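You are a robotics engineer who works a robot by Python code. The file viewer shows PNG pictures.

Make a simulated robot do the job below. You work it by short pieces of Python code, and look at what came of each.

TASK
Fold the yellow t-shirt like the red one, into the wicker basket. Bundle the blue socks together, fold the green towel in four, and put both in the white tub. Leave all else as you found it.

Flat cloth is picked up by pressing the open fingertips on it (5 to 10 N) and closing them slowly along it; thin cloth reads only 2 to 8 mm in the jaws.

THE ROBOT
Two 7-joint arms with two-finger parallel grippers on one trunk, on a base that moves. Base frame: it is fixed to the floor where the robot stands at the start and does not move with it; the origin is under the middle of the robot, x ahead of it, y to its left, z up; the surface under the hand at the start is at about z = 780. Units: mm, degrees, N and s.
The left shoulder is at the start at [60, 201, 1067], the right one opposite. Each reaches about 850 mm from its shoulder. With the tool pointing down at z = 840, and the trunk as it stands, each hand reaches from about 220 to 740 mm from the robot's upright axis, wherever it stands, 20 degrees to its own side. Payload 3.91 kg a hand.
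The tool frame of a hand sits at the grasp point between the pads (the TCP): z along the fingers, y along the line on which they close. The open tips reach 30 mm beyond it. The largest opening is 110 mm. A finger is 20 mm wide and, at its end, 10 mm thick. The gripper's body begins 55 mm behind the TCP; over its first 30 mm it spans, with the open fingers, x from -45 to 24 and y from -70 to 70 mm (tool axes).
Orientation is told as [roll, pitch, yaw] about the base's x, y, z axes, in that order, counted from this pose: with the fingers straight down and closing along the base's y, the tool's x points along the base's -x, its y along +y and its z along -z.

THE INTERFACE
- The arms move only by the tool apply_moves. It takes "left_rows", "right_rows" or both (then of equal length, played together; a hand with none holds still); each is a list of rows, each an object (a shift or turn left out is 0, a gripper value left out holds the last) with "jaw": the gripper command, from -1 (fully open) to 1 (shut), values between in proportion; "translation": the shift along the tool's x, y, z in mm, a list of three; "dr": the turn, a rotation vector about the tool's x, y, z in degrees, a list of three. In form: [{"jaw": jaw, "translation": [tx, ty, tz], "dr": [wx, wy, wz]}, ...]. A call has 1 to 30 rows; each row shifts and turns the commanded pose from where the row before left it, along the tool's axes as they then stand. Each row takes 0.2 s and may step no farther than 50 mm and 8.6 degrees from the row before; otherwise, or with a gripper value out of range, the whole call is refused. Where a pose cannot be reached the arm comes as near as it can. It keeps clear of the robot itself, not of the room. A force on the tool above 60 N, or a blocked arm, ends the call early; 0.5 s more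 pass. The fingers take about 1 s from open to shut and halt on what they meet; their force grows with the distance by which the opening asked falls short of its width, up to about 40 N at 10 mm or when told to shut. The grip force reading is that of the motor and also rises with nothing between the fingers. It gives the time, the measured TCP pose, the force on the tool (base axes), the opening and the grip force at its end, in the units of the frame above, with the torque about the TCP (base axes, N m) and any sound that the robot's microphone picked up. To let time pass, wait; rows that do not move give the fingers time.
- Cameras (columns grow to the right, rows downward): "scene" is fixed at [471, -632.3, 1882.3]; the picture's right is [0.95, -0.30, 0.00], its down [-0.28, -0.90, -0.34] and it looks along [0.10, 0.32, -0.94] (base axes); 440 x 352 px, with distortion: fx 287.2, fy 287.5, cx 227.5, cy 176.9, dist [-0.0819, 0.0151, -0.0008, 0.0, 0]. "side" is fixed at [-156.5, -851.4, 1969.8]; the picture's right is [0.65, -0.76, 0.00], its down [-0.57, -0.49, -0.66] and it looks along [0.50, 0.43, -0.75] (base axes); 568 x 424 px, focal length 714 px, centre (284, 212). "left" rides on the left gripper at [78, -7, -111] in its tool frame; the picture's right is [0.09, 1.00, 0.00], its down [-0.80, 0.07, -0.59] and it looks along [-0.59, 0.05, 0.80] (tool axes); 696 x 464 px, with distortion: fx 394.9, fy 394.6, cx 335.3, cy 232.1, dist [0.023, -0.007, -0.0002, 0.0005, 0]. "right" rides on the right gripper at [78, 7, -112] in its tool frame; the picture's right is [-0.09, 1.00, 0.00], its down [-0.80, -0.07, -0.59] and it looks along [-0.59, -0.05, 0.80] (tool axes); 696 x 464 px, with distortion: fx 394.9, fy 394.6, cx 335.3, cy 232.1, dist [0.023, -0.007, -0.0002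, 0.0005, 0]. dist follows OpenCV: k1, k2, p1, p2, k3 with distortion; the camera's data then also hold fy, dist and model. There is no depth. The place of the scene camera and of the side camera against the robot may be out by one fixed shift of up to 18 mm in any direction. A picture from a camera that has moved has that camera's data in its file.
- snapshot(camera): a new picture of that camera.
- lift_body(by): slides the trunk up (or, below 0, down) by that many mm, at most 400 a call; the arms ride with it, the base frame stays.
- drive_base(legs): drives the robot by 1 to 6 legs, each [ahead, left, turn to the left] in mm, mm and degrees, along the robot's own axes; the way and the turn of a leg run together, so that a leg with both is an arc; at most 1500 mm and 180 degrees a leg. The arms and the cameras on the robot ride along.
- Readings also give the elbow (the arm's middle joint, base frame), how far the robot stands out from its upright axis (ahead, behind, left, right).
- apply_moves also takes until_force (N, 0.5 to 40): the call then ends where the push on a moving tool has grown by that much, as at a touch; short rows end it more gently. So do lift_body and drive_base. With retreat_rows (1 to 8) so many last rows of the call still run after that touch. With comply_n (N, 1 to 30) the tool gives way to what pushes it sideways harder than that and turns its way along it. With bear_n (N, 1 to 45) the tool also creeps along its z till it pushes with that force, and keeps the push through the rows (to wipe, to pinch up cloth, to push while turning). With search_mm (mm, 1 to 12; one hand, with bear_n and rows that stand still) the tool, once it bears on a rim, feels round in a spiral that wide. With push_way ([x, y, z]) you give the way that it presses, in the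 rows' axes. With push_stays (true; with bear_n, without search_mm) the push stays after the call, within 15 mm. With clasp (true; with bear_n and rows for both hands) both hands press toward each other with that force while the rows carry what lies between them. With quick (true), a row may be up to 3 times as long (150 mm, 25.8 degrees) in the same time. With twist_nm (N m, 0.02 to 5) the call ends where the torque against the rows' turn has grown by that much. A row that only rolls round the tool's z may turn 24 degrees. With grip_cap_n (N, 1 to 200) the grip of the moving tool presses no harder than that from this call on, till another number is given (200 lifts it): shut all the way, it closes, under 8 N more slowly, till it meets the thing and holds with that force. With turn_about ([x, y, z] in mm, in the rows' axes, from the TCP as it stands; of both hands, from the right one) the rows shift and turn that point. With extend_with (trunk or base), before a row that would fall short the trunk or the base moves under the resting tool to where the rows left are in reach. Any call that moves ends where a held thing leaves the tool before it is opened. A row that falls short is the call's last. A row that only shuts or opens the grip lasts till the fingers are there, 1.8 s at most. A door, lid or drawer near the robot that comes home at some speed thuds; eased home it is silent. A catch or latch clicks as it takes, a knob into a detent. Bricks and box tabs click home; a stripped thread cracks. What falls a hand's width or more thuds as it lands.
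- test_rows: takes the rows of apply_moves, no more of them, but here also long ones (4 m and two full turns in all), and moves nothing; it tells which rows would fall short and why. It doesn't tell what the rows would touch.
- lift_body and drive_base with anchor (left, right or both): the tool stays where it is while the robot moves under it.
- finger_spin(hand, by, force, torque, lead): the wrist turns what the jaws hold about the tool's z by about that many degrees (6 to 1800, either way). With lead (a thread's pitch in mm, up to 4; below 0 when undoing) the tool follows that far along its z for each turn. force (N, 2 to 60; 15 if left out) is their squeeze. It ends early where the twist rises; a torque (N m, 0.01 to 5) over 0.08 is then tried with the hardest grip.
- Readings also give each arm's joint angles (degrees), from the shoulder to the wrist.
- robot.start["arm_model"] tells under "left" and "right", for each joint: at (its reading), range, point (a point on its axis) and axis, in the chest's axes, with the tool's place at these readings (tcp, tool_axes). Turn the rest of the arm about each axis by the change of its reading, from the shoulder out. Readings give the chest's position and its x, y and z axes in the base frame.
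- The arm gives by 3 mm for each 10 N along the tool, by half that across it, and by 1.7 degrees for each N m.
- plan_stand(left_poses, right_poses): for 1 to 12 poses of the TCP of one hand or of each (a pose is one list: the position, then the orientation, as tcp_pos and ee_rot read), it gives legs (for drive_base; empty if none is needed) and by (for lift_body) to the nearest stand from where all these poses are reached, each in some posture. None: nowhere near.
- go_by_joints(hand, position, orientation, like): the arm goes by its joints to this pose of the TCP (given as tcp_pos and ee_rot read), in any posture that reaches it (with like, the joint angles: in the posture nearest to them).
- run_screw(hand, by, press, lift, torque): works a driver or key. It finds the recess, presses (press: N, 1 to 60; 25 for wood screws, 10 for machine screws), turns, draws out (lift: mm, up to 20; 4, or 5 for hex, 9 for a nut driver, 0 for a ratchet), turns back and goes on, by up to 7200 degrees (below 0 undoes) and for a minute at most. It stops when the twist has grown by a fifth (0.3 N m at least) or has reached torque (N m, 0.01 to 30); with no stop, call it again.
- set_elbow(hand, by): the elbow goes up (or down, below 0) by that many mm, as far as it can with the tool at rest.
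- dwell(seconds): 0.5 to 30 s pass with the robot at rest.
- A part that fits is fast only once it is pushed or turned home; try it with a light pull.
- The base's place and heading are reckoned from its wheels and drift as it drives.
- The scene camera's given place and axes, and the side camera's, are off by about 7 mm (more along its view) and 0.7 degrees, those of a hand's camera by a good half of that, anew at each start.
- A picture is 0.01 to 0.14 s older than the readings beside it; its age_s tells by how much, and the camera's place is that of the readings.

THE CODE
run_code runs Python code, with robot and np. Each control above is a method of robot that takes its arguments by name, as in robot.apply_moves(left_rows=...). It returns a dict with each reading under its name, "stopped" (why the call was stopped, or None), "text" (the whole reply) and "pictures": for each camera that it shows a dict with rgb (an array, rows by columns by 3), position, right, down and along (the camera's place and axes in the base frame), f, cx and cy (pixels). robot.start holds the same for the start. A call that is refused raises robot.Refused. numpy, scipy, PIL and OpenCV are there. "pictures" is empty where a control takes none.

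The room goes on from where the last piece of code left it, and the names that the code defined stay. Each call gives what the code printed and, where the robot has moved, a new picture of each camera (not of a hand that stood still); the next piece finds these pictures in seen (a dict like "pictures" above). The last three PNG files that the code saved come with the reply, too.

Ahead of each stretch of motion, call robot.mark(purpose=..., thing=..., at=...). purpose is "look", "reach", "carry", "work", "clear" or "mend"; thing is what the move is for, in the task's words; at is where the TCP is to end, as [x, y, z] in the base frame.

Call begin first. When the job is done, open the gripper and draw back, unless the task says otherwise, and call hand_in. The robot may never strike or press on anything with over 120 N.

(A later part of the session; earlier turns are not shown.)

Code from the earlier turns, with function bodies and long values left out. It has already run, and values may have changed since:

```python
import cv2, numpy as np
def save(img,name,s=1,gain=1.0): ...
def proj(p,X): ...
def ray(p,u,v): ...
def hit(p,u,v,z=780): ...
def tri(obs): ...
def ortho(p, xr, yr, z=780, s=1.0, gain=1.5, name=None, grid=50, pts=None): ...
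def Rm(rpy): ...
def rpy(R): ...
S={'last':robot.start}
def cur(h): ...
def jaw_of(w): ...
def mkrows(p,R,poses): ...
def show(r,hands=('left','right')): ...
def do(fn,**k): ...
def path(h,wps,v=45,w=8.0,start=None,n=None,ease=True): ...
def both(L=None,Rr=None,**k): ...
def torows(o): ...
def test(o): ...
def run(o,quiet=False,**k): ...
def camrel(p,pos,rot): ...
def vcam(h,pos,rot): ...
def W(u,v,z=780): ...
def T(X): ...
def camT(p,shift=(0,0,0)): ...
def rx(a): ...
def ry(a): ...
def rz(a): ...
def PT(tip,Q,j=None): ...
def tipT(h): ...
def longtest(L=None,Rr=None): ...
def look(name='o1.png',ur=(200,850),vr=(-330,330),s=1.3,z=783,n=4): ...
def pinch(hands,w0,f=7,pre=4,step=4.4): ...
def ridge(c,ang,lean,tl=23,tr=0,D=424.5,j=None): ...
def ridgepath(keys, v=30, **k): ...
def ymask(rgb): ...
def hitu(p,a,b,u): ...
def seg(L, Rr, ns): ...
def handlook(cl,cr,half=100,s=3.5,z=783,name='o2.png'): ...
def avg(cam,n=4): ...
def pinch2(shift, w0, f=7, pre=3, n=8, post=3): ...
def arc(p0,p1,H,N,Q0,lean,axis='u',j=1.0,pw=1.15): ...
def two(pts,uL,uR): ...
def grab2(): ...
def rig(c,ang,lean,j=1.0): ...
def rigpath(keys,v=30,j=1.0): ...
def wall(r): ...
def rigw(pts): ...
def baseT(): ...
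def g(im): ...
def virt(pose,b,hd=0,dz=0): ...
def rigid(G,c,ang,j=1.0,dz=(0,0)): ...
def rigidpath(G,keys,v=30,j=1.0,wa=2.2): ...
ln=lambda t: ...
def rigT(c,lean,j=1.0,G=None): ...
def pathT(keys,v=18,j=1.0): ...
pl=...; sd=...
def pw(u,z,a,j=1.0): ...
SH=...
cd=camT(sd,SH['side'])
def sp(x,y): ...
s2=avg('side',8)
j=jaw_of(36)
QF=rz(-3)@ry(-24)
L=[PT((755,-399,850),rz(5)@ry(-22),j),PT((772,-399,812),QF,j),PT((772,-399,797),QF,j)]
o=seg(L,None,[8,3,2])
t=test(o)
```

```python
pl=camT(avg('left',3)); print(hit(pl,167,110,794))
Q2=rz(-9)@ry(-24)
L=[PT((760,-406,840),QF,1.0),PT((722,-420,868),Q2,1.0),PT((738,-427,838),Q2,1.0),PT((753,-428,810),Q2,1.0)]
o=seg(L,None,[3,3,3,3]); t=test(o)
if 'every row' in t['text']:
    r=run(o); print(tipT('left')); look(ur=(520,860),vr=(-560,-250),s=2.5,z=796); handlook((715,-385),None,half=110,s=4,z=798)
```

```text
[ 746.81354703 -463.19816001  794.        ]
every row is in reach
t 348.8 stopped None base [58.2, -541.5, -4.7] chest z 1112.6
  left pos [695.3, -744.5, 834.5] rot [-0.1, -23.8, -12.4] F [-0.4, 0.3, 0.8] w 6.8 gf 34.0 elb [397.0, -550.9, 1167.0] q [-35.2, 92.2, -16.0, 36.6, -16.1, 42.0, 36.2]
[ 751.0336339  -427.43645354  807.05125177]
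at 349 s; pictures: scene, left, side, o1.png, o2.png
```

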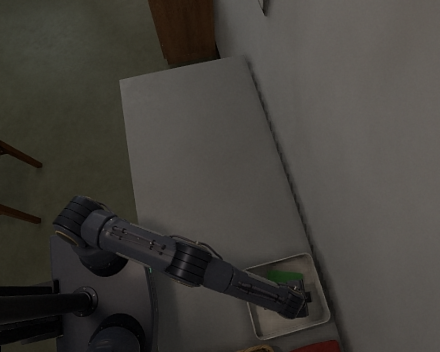

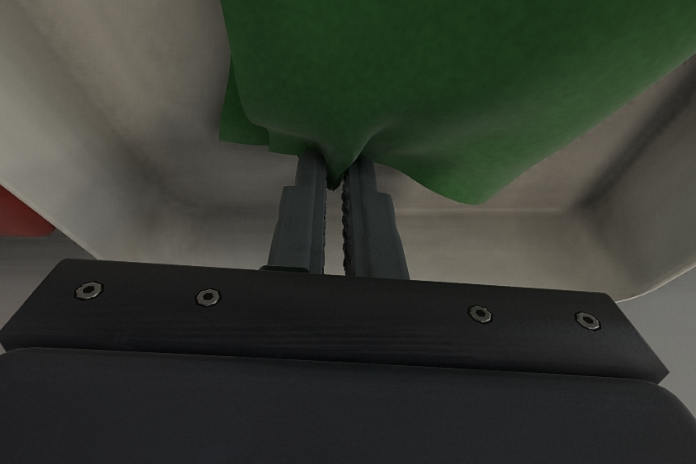

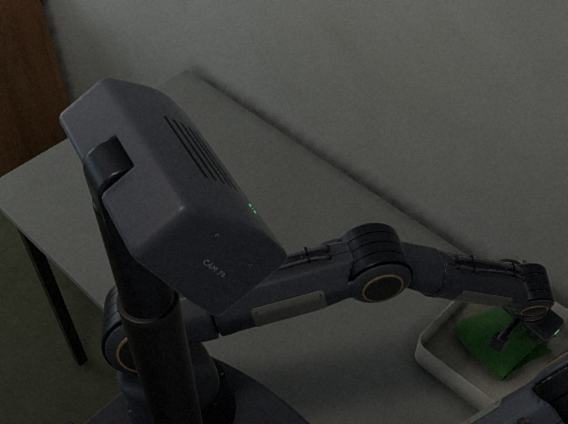

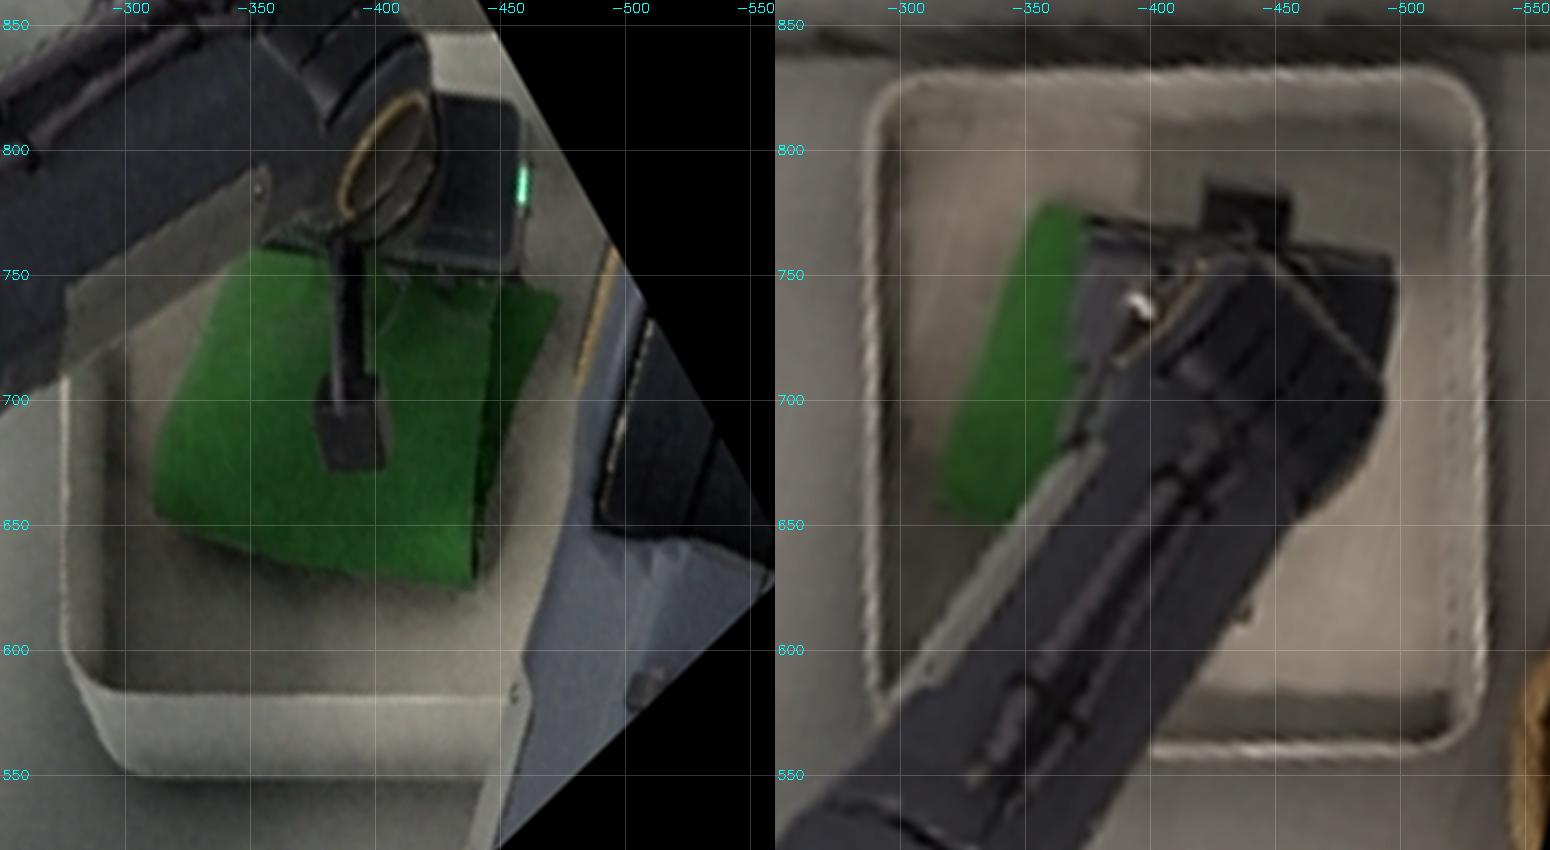

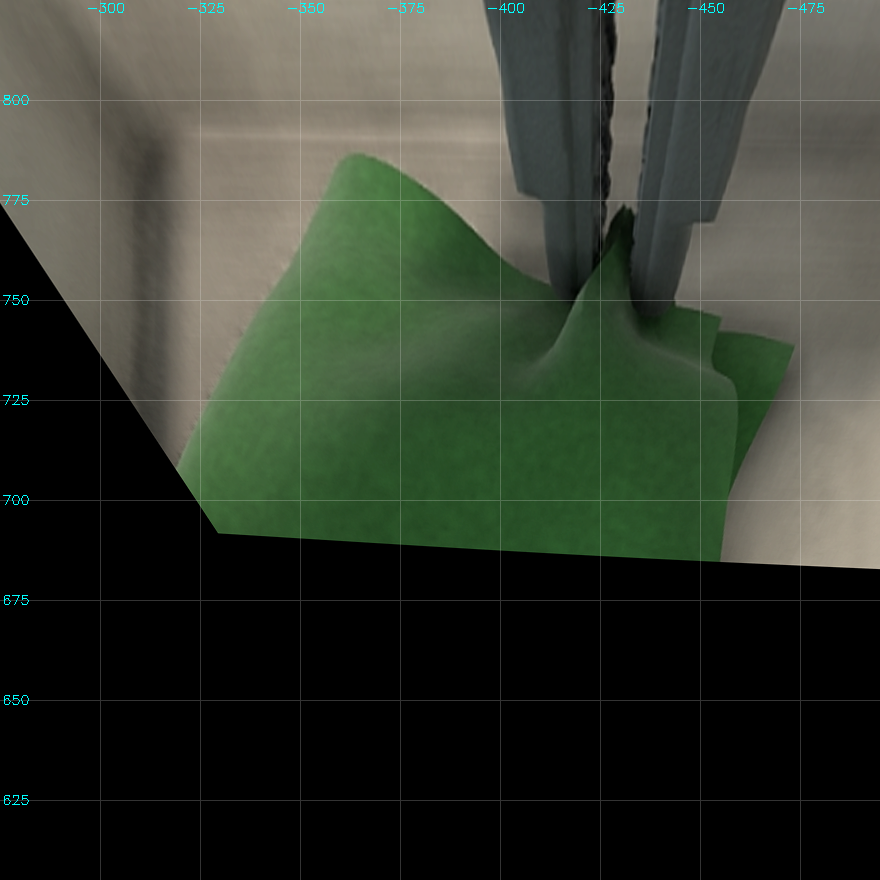

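```python
L=[PT((750,-429,806.5),Q2,jaw_of(10)),PT((750,-429,806.5),Q2,jaw_of(40)),PT((750,-429,807.5),Q2,jaw_of(40)),PT((735,-425,865),Q2,jaw_of(44)),PT((650,-330,930),rz(-9)@ry(-8),jaw_of(60))]
o=seg(L,None,[1,4,1,3,4]); t=test(o)
robot.mark(purpose='clear',thing='folded green towel',at=L[-1][0].round().tolist())
if 'every row' in t['text']:
    r=run(o); print(tipT('left')); look(ur=(520,860),vr=(-560,-250),s=2.5,z=798); handlook((705,-395),None,half=120,s=3.6,z=800)
```

```text
every row is in reach
t 356.8 stopped None base [58.2, -541.5, -4.7] chest z 1112.5
  left pos [608.4, -643.0, 959.9] rot [0.2, -8.1, -12.8] F [-0.2, 0.1, 0.1] w 59.7 gf 0.0 elb [368.0, -469.0, 1324.0] q [-35.8, 61.5, -11.8, 70.0, -12.9, 52.0, 28.4]
[ 650.1654333  -330.26184175  930.19947122]
at 357 s; pictures: scene, left, side, o1.png, o2.png
```

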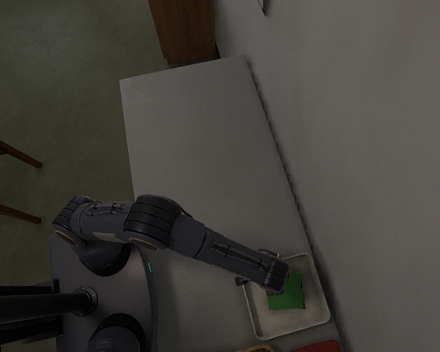

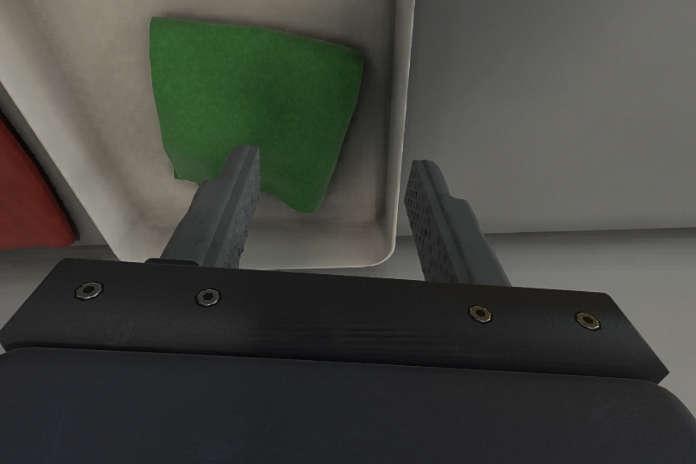

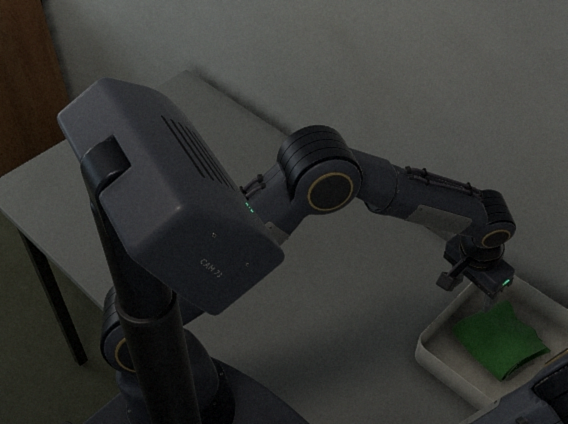

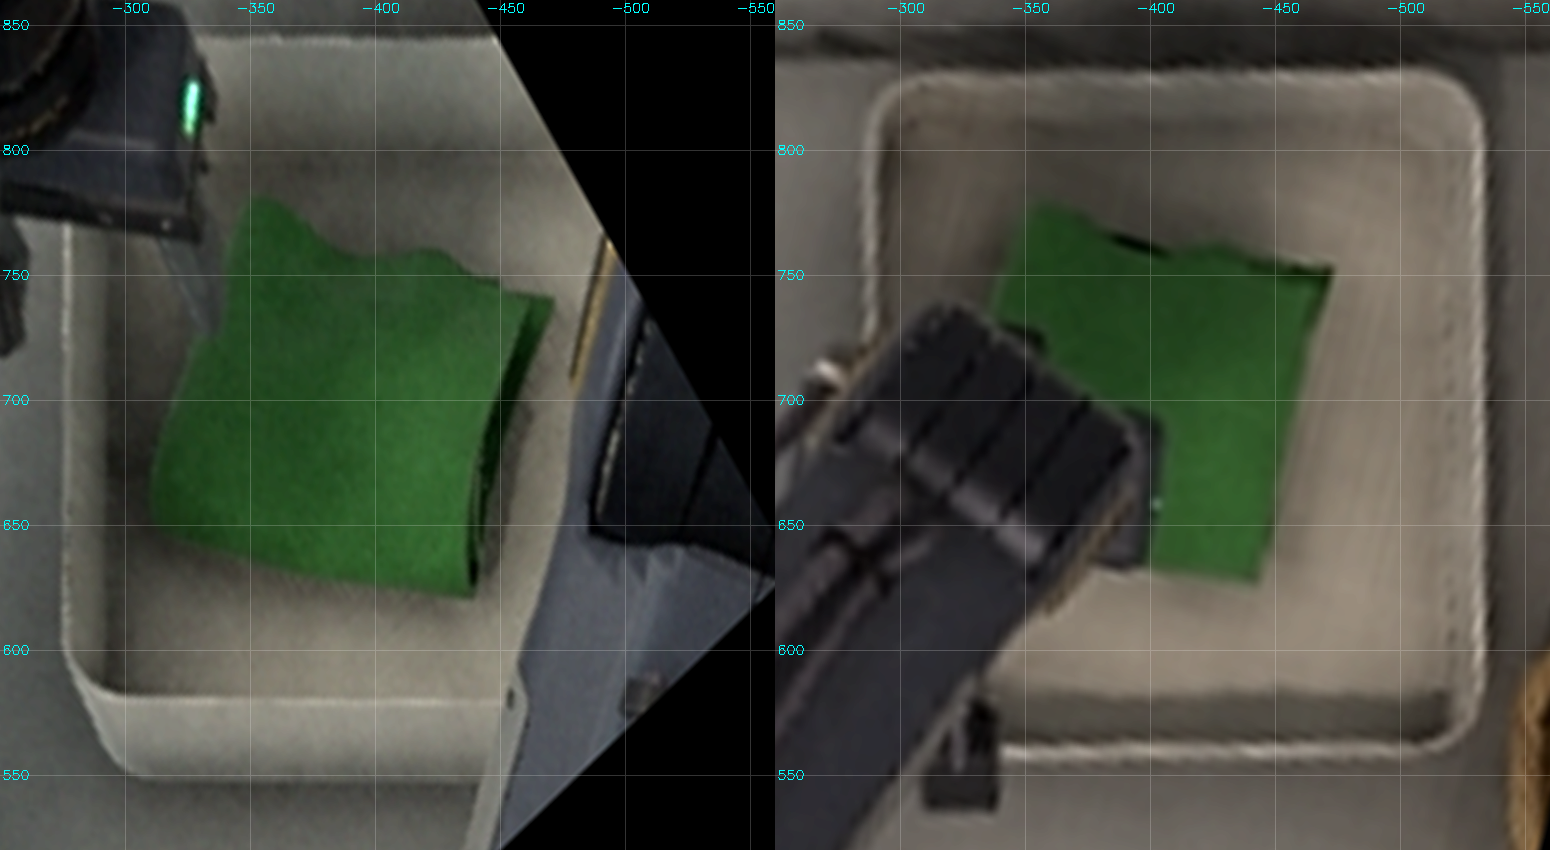

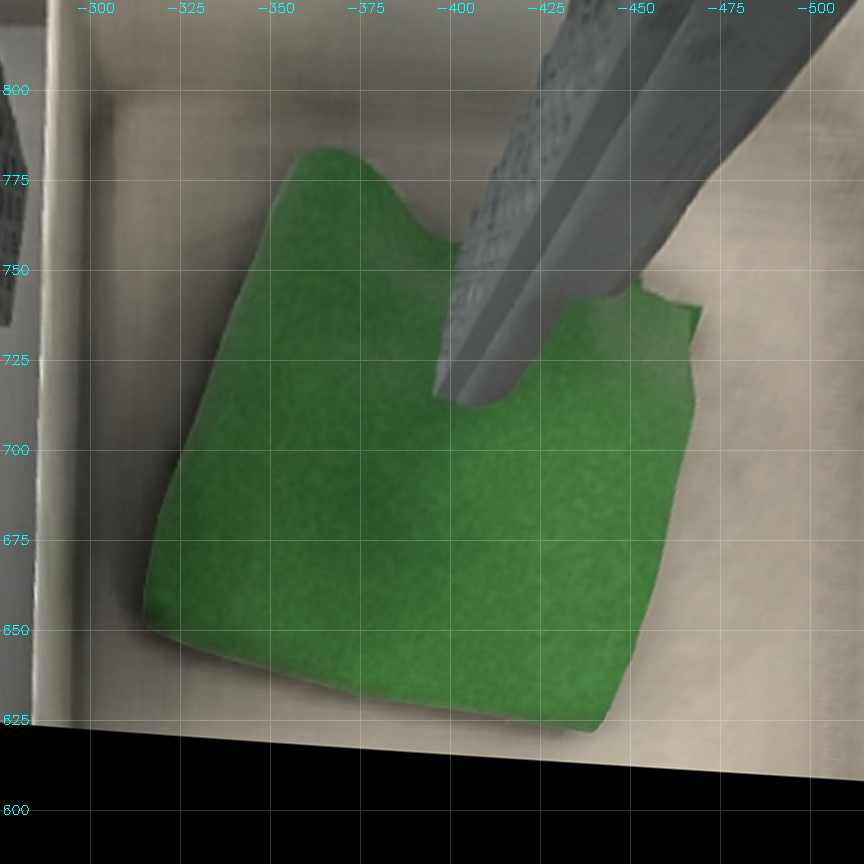

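```python
Q3=rz(-12)@ry(-6); j=jaw_of(66)
L=[PT((700,-392,850),Q3,j),PT((700,-396,820),Q3,j),PT((694,-395,803.5),Q3,j),PT((694,-395,803.5),Q3,j),PT((690,-390,850),Q3,j),PT((560,-150,950),rz(-5),jaw_of(100))]
o=seg(L,None,[3,2,3,1,2,7]); t=test(o)
robot.mark(purpose='work',thing='folded green towel',at=L[2][0].round().tolist())
if 'every row' in t['text']:
    r=run(o); look(ur=(520,860),vr=(-560,-250),s=2.5,z=802,n=6)
    save(S['sd']['rgb'][270:400,420:568],'c.png',7,2.3)
```

```text
every row is in reach
Traceback (most recent call last):
  File "code76", line 7, in <module>
    r=run(o); look(ur=(520,860),vr=(-560,-250),s=2.5,z=802,n=6)
  File "code5", line 36, in run
    r=do('apply_moves',**rows,**k)
  File "code4", line 23, in do
    r=getattr(robot,fn)(**k); S['last']=r; return r
Refused: row 16 steps farther than a row can; nothing moved
at 357 s; pictures: scene, side
```

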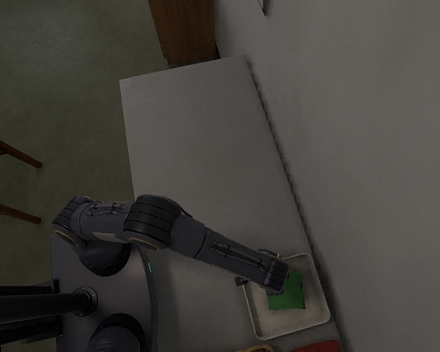

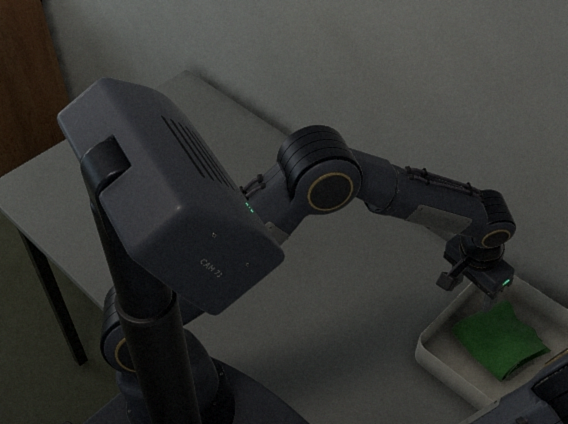

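```python
L[4]=PT((690,-390,865),Q3,j)
o=seg(L,None,[4,2,3,1,3,11]); t=test(o)
print(max(np.linalg.norm(a['translation']) for a in torows(o)['left_rows']))
if 'every row' in t['text']:
    r=run(o); look(ur=(520,860),vr=(-560,-250),s=2.5,z=802,n=6)
    save(S['sd']['rgb'][270:400,420:568],'c.png',7,2.3)
```

```text
every row is in reach
41.034020779392485
t 362.1 stopped None base [58.2, -541.5, -4.7] chest z 1112.5
  left pos [534.5, -457.2, 979.3] rot [0.0, 0.0, -8.7] F [-0.1, 0.0, 0.2] w 99.6 gf 0.1 elb [325.0, -349.0, 1393.0] q [-25.0, 38.1, -14.6, 100.1, -14.2, 48.2, 18.8]
at 362 s; pictures: scene, left, side, o1.png, c.png
```

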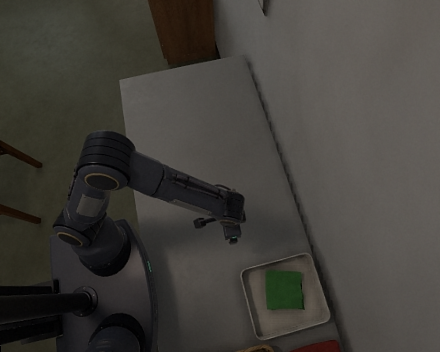

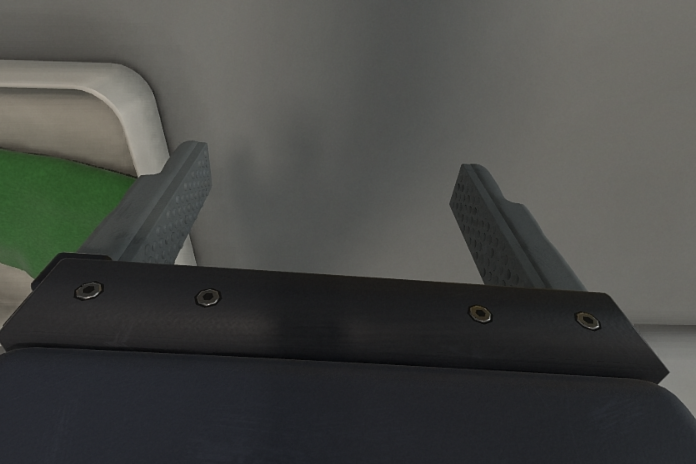

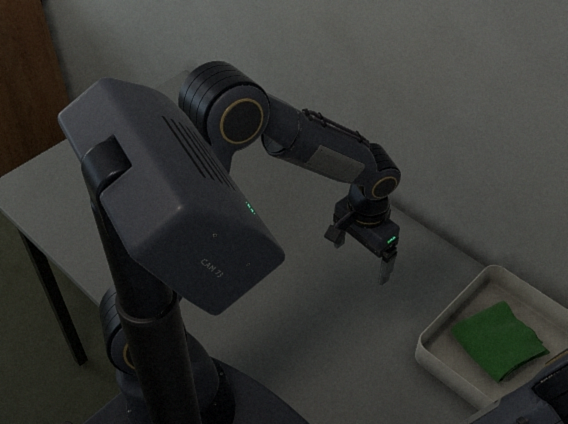

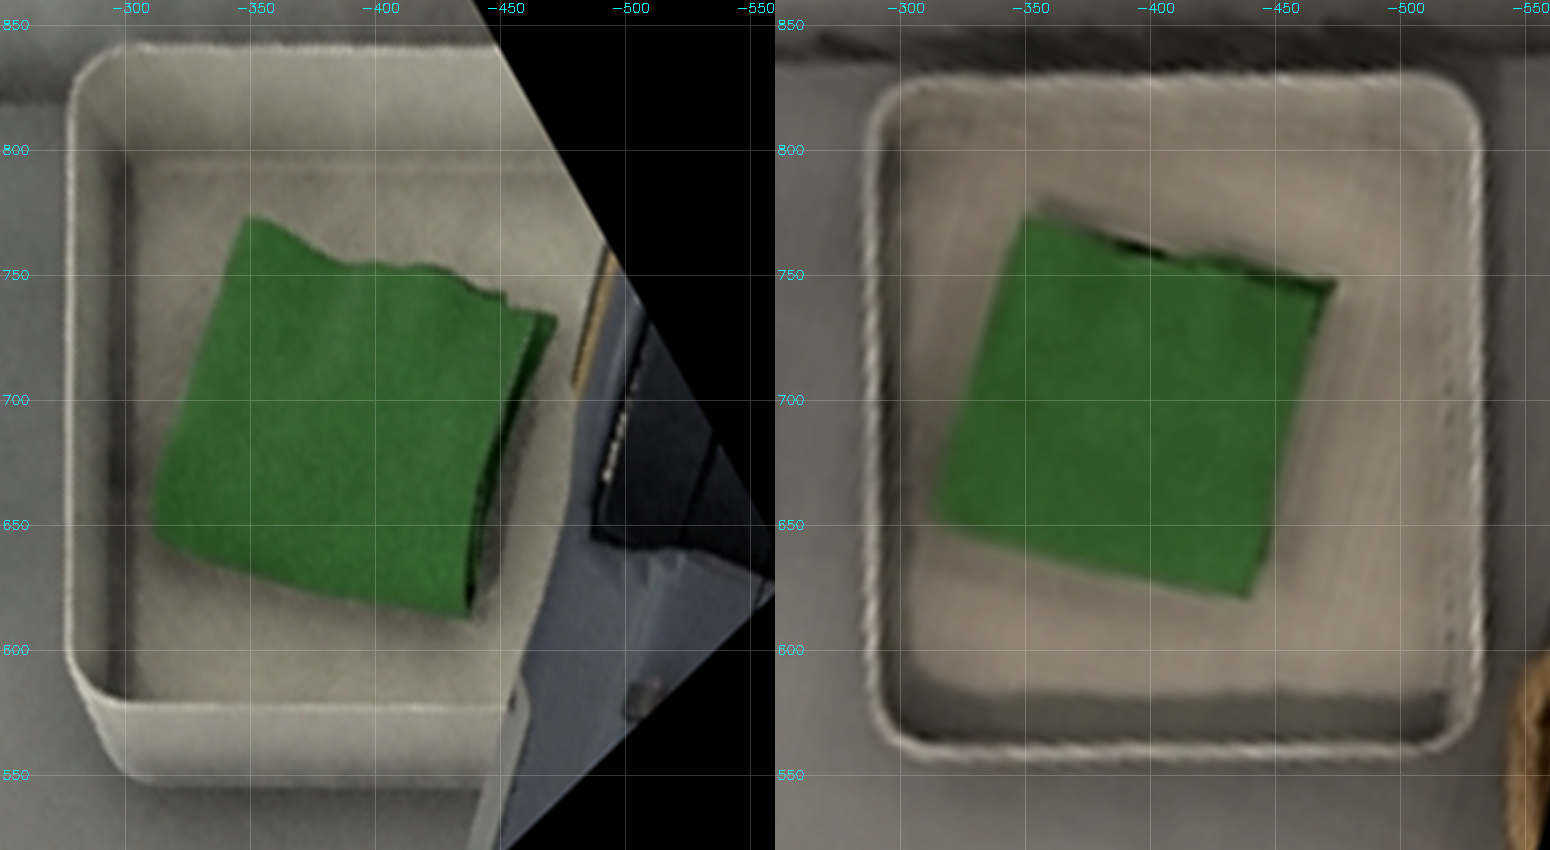

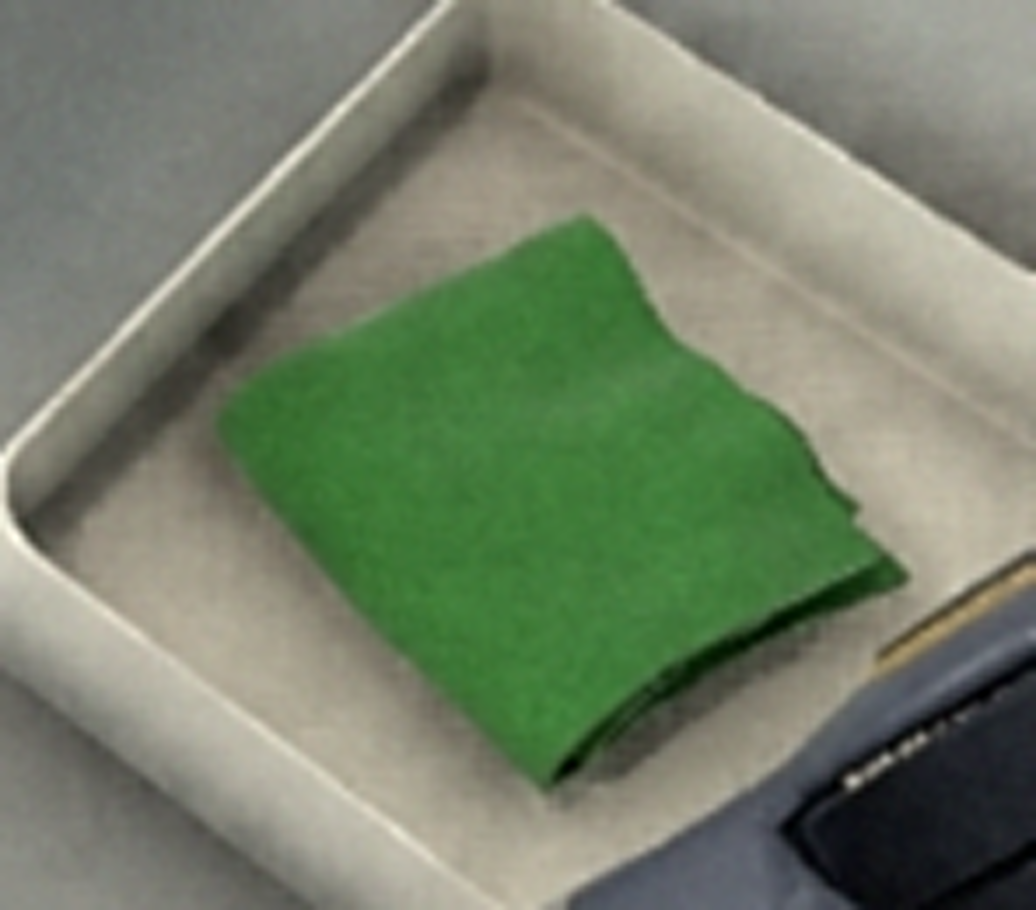

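```python
print(tipT('left'), tipT('right'))
print(S.keys())
look(ur=(480,860),vr=(-640,-220),s=2.0,z=800)
```

```text
[ 560.5554008  -148.89624789  949.3       ] [ 509.42181683 -583.1067174   909.40041123]
dict_keys(['last', 'jaw_right', 'jaw_left', 'sd', 'sc', 'im_left', 'im_right'])
at 362 s; pictures: o1.png
```

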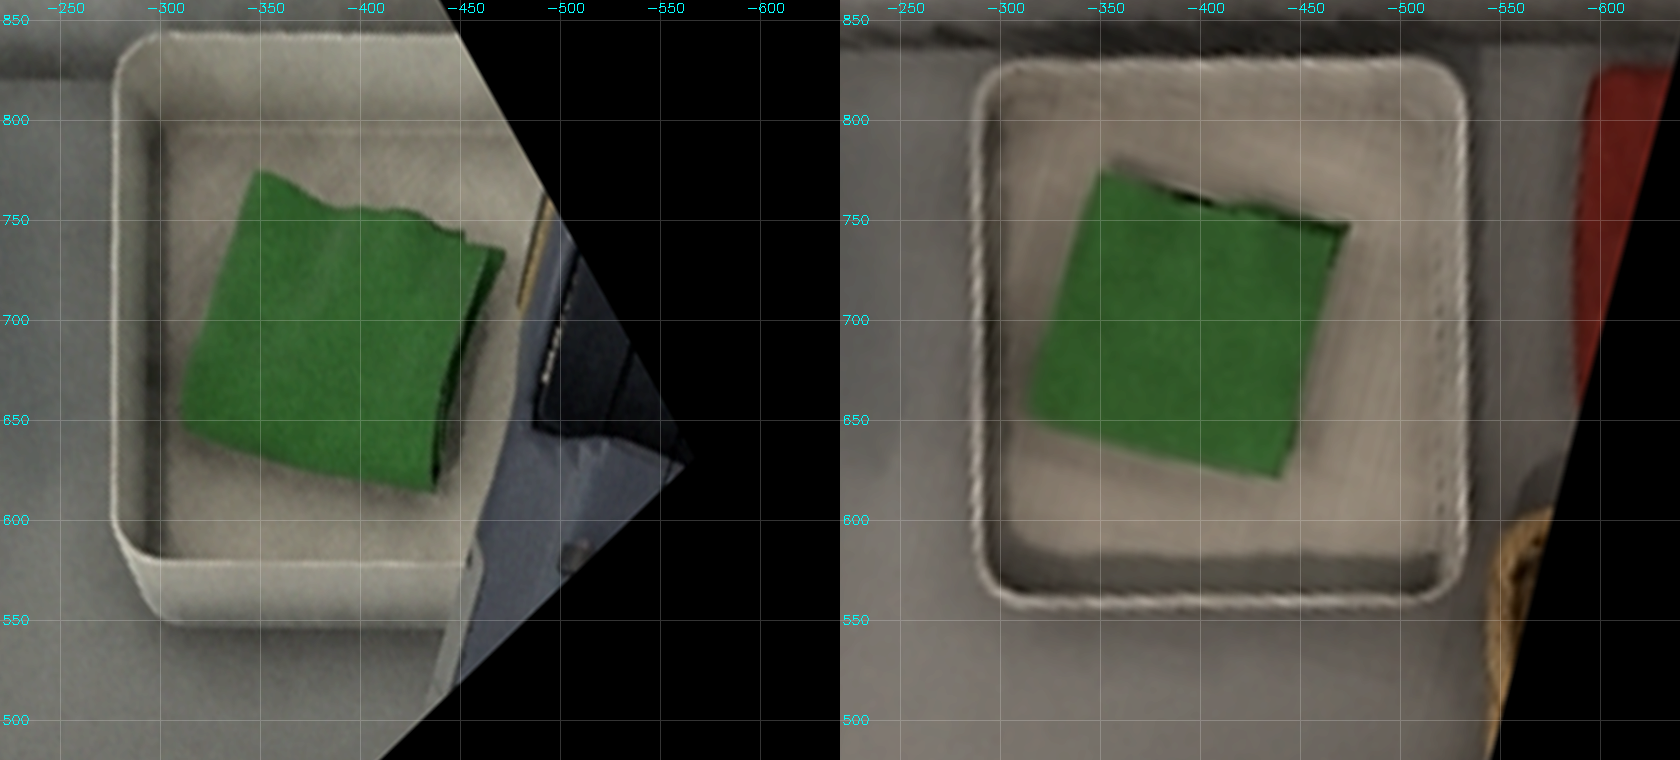

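```python
QP=rz(90)
o=seg(None,[PT((560,-460,905),rz(92)),PT((603,-362,872),QP),PT((604,-357,820),QP)],[5,5,4])
t=test(o)
im=avg('right',3)
save(im,'o2.png',1.5,1.6)
show(S['last'])
```

```text
every row is in reach
Traceback (most recent call last):
  File "code79", line 5, in <module>
    save(im,'o2.png',1.5,1.6)
    ~~~~^^^^^^^^^^^^^^^^^^^^^
  File "code1", line 9, in save
    im=np.clip(img.astype(float)*gain,0,255).astype(np.uint8)
               ^^^^^^^^^^
AttributeError: 'dict' object has no attribute 'astype'
at 362 s; pictures: scene, side
```

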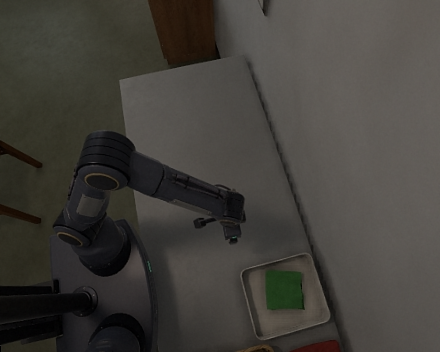

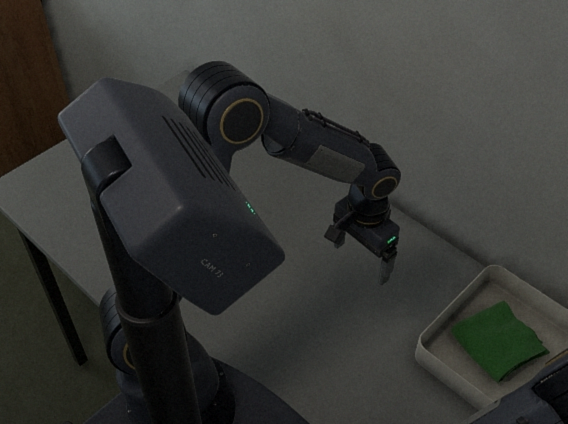

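```python
im=avg('right',3)
save(im['rgb'],'o2.png',1.5,1.6)
show(S['last'])
```

```text
t 362.1 stopped None base [58.2, -541.5, -4.7] chest z 1112.5
  left pos [534.5, -457.2, 979.3] rot [0.0, 0.0, -8.7] F [-0.1, 0.0, 0.2] w 99.6 gf 0.1 elb [325.0, -349.0, 1393.0] q [-25.0, 38.1, -14.6, 100.1, -14.2, 48.2, 18.8]
  right pos [456.2, -887.5, 939.4] rot [0.0, -0.3, 88.9] F [-0.2, -1.0, -0.5] w 19.4 gf 4.0 elb [256.0, -875.0, 1386.0] q [6.3, 28.4, -11.3, 108.9, -21.6, 39.6, -93.0]
at 362 s; pictures: o2.png
```

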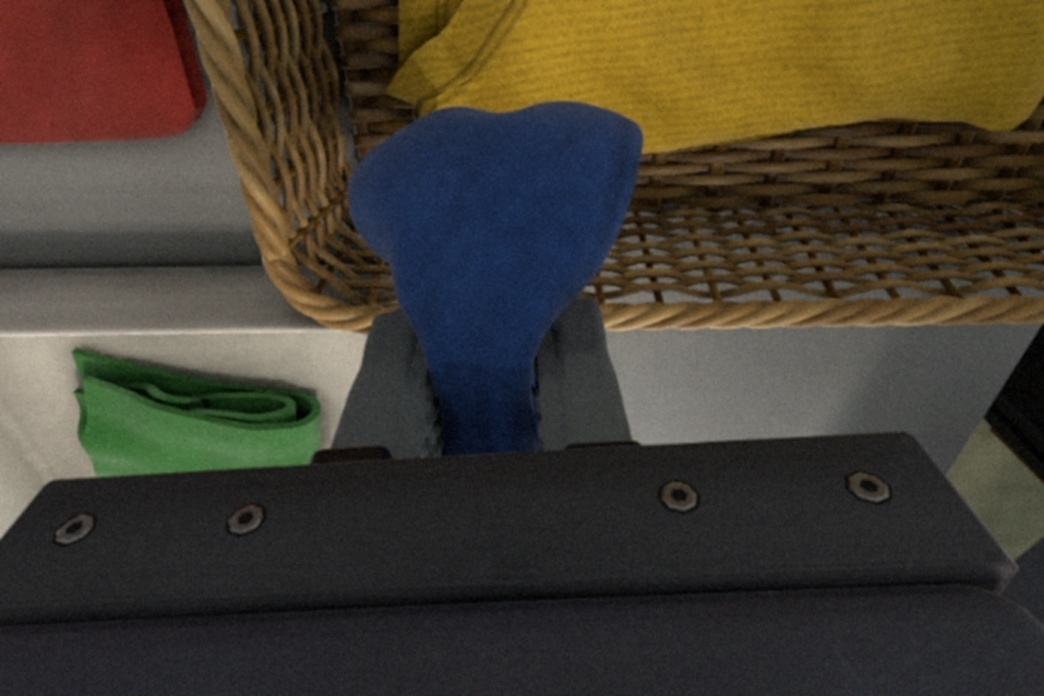

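```python
QP=rz(84)
o=seg(None,[PT((565,-455,903),rz(88)),PT((601,-366,872),QP),PT((603,-360,825),QP),PT((603,-360,795),QP)],[5,5,3,4])
t=test(o)
if 'every row' in t['text']:
    robot.mark(purpose='carry',thing='blue socks bundle into the white tub',at=[float(x) for x in PT((603,-360,795),QP)[0]])
    r=run(o)
    print(tipT('right'))
    im=avg('right',3); save(im['rgb'],'o2.png',1.5,1.4)
    look(ur=(480,860),vr=(-600,-220),s=2.0,z=800)
```

```text
every row is in reach
t 366.0 stopped None base [58.2, -541.5, -4.7] chest z 1111.8
  right pos [563.1, -669.4, 824.7] rot [-0.2, 0.1, 80.4] F [-0.1, -0.9, -0.5] w 16.0 gf 7.2 elb [395.0, -737.0, 1287.0] q [-16.9, 62.9, -10.6, 88.0, -18.5, 34.8, -57.5]
[ 602.52178629 -358.94472968  794.70022846]
at 366 s; pictures: scene, right, side, o2.png, o1.png
```

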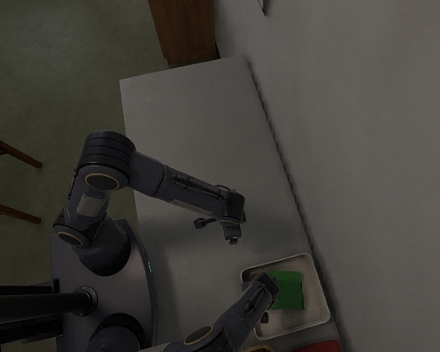

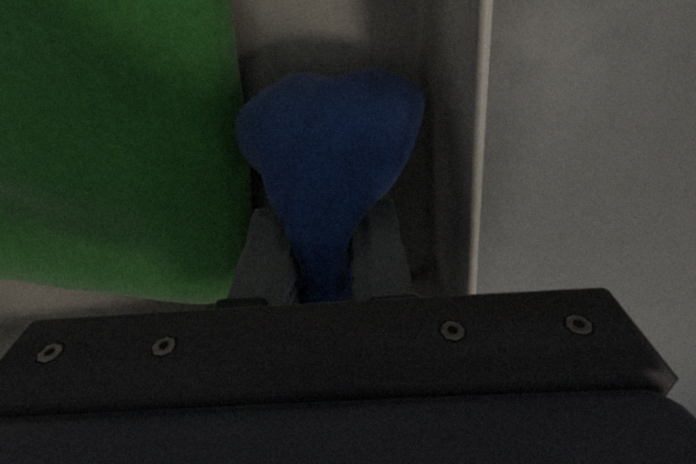

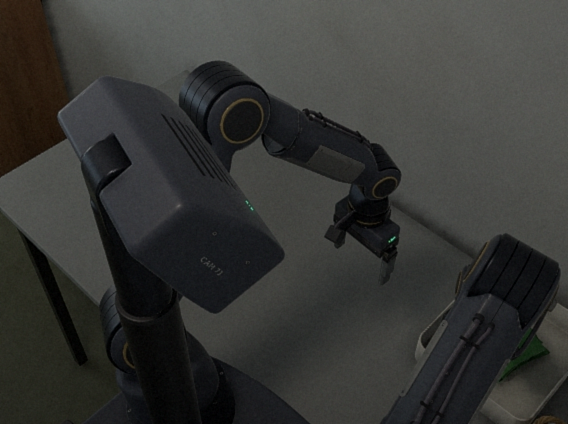

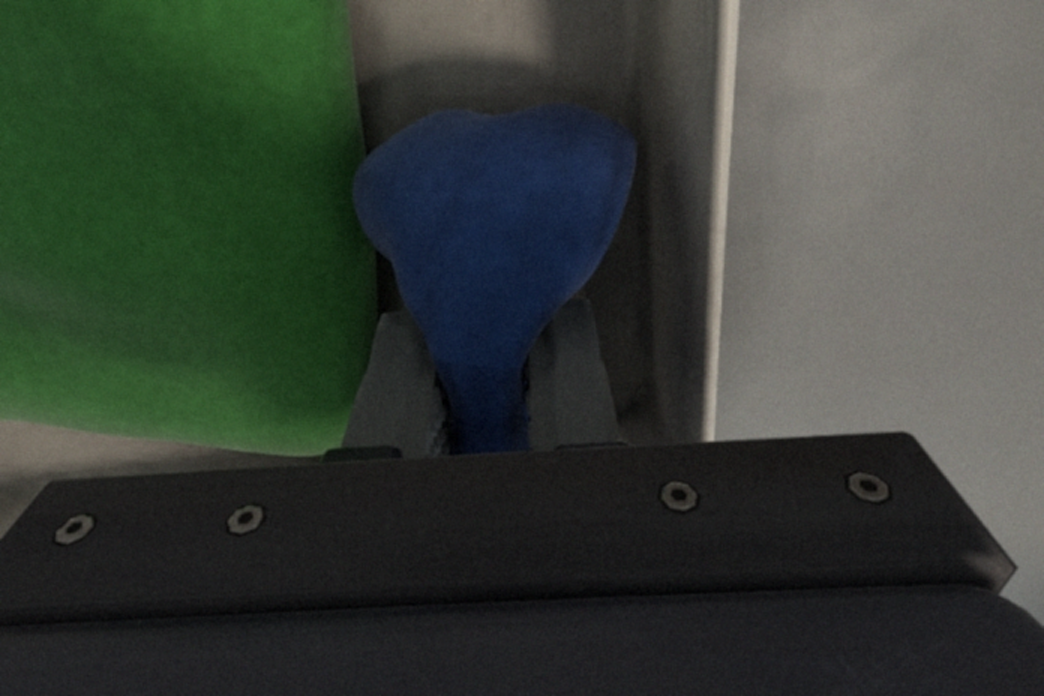

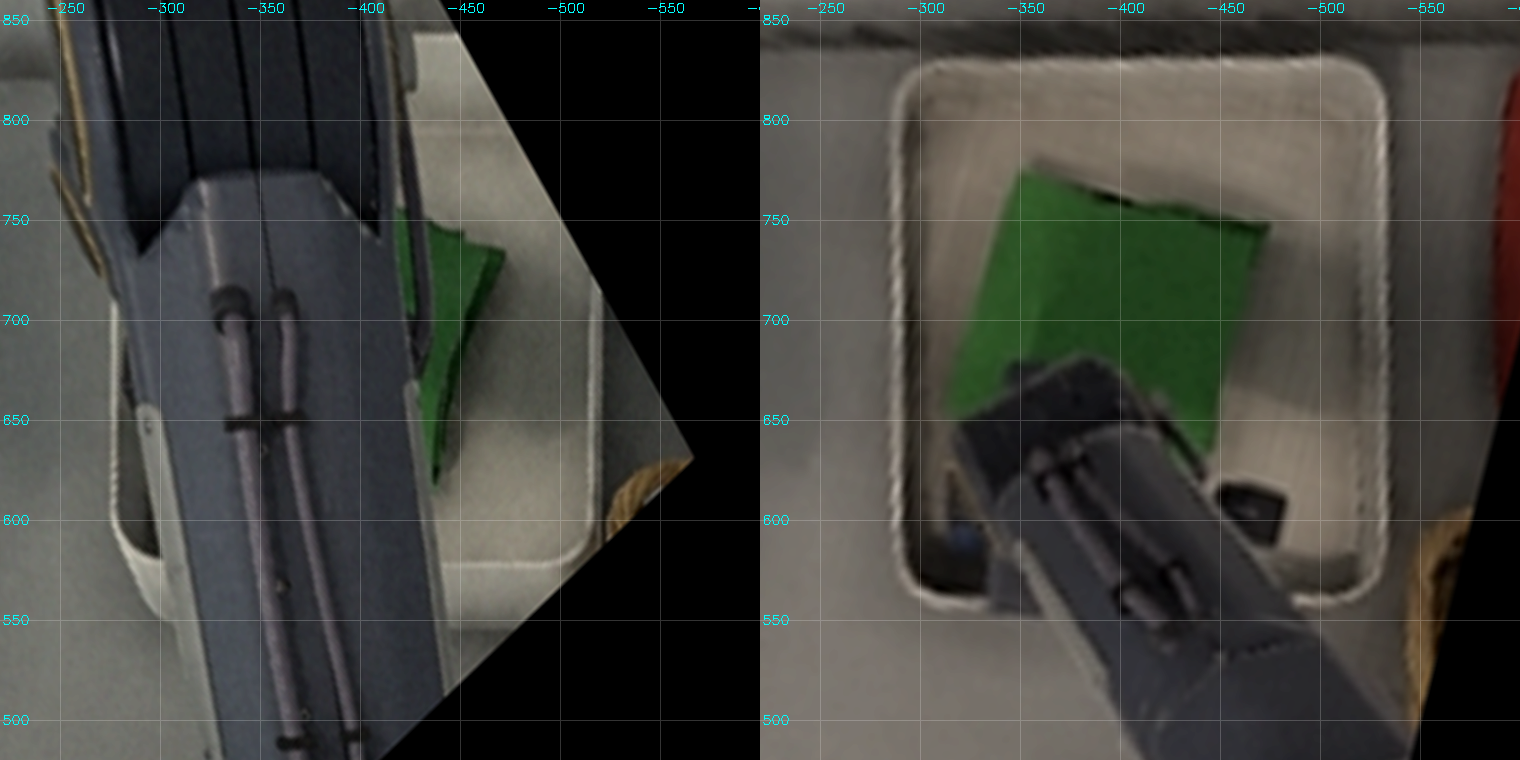

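```python
robot.mark(purpose='clear',thing='blue socks bundle',at=[float(x) for x in PT((603,-360,792),QP)[0]])
S['jaw_right']=jaw_of(16)
o=seg(None,[PT((603,-360,792),QP,jaw_of(20)),PT((603,-360,792),QP,jaw_of(47))],[1,4])
r=run(o)
print(tipT('right'))
im=avg('right',3); save(im['rgb'],'o2.png',1.5,1.6)
```

```text
t 367.2 stopped None base [58.2, -541.5, -4.7] chest z 1111.8
  right pos [563.7, -670.5, 822.8] rot [0.5, 0.1, 80.5] F [-0.1, -0.7, -0.3] w 47.1 gf 0.1 elb [396.0, -740.0, 1284.0] q [-16.2, 63.2, -10.1, 87.3, -18.3, 35.6, -58.1]
[ 602.8252078  -359.96703572  792.801188  ]
at 367 s; pictures: scene, right, side, o2.png
```

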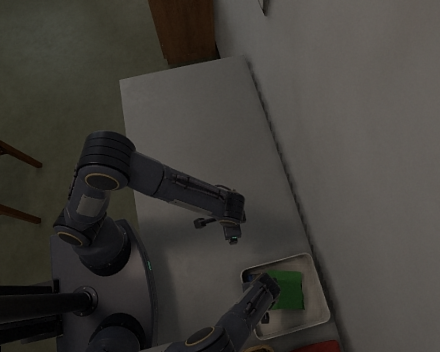

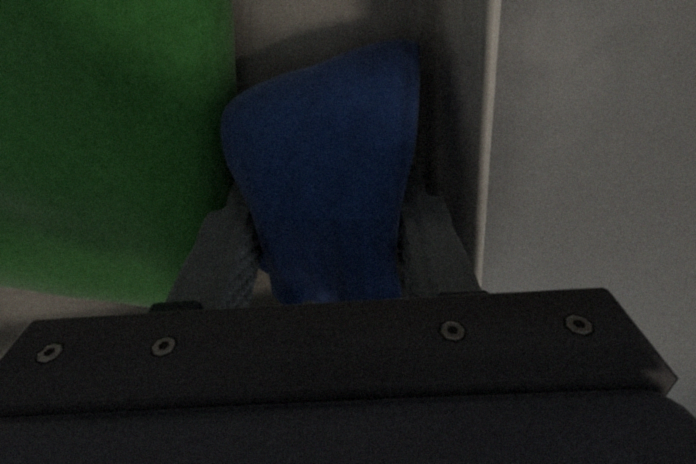

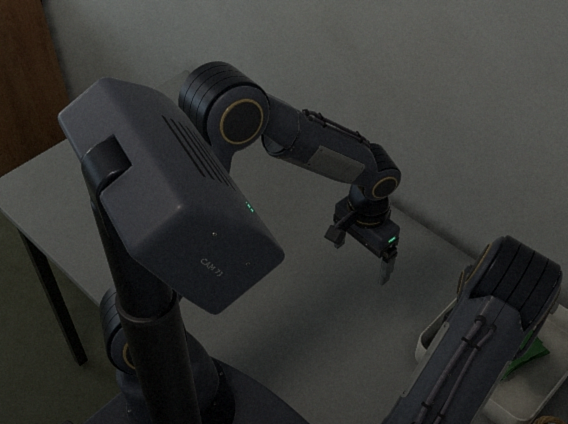

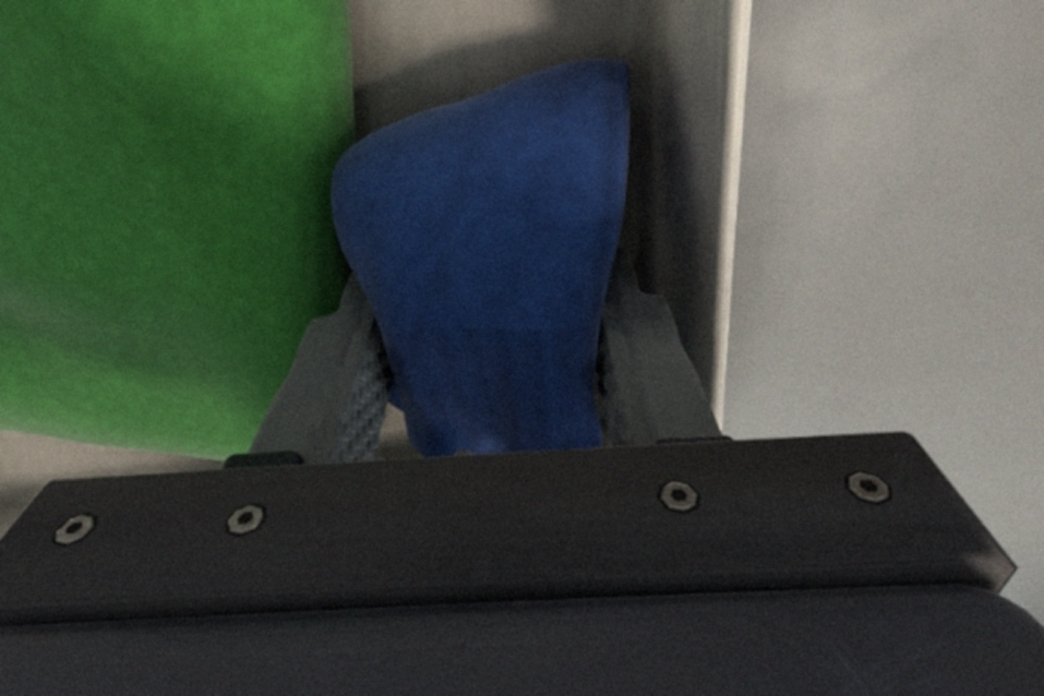

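```python
o=seg(None,[PT((604,-360,822),QP,jaw_of(52)),PT((604,-360,860),QP,jaw_of(58)),PT((600,-362,915),QP,-1.0)],[4,3,4])
t=test(o)
robot.mark(purpose='clear',thing='blue socks bundle',at=[float(x) for x in PT((600,-362,915),QP)[0]])
r=run(o,grip_cap_n=200)
print(tipT('right'))
im=avg('right',4); save(im['rgb'],'o2.png',1.8,1.6)
```

```text
every row is in reach
t 370.0 stopped None base [58.2, -541.5, -4.7] chest z 1111.8
  right pos [559.6, -672.9, 944.9] rot [-0.5, -0.4, 80.5] F [-0.3, -0.8, -0.4] w 109.8 gf 0.0 elb [338.0, -762.0, 1357.0] q [-19.9, 47.2, -8.4, 90.7, -17.8, 48.0, -58.5]
[ 599.43172385 -362.41316141  914.90187336]
at 370 s; pictures: scene, right, side, o2.png
```

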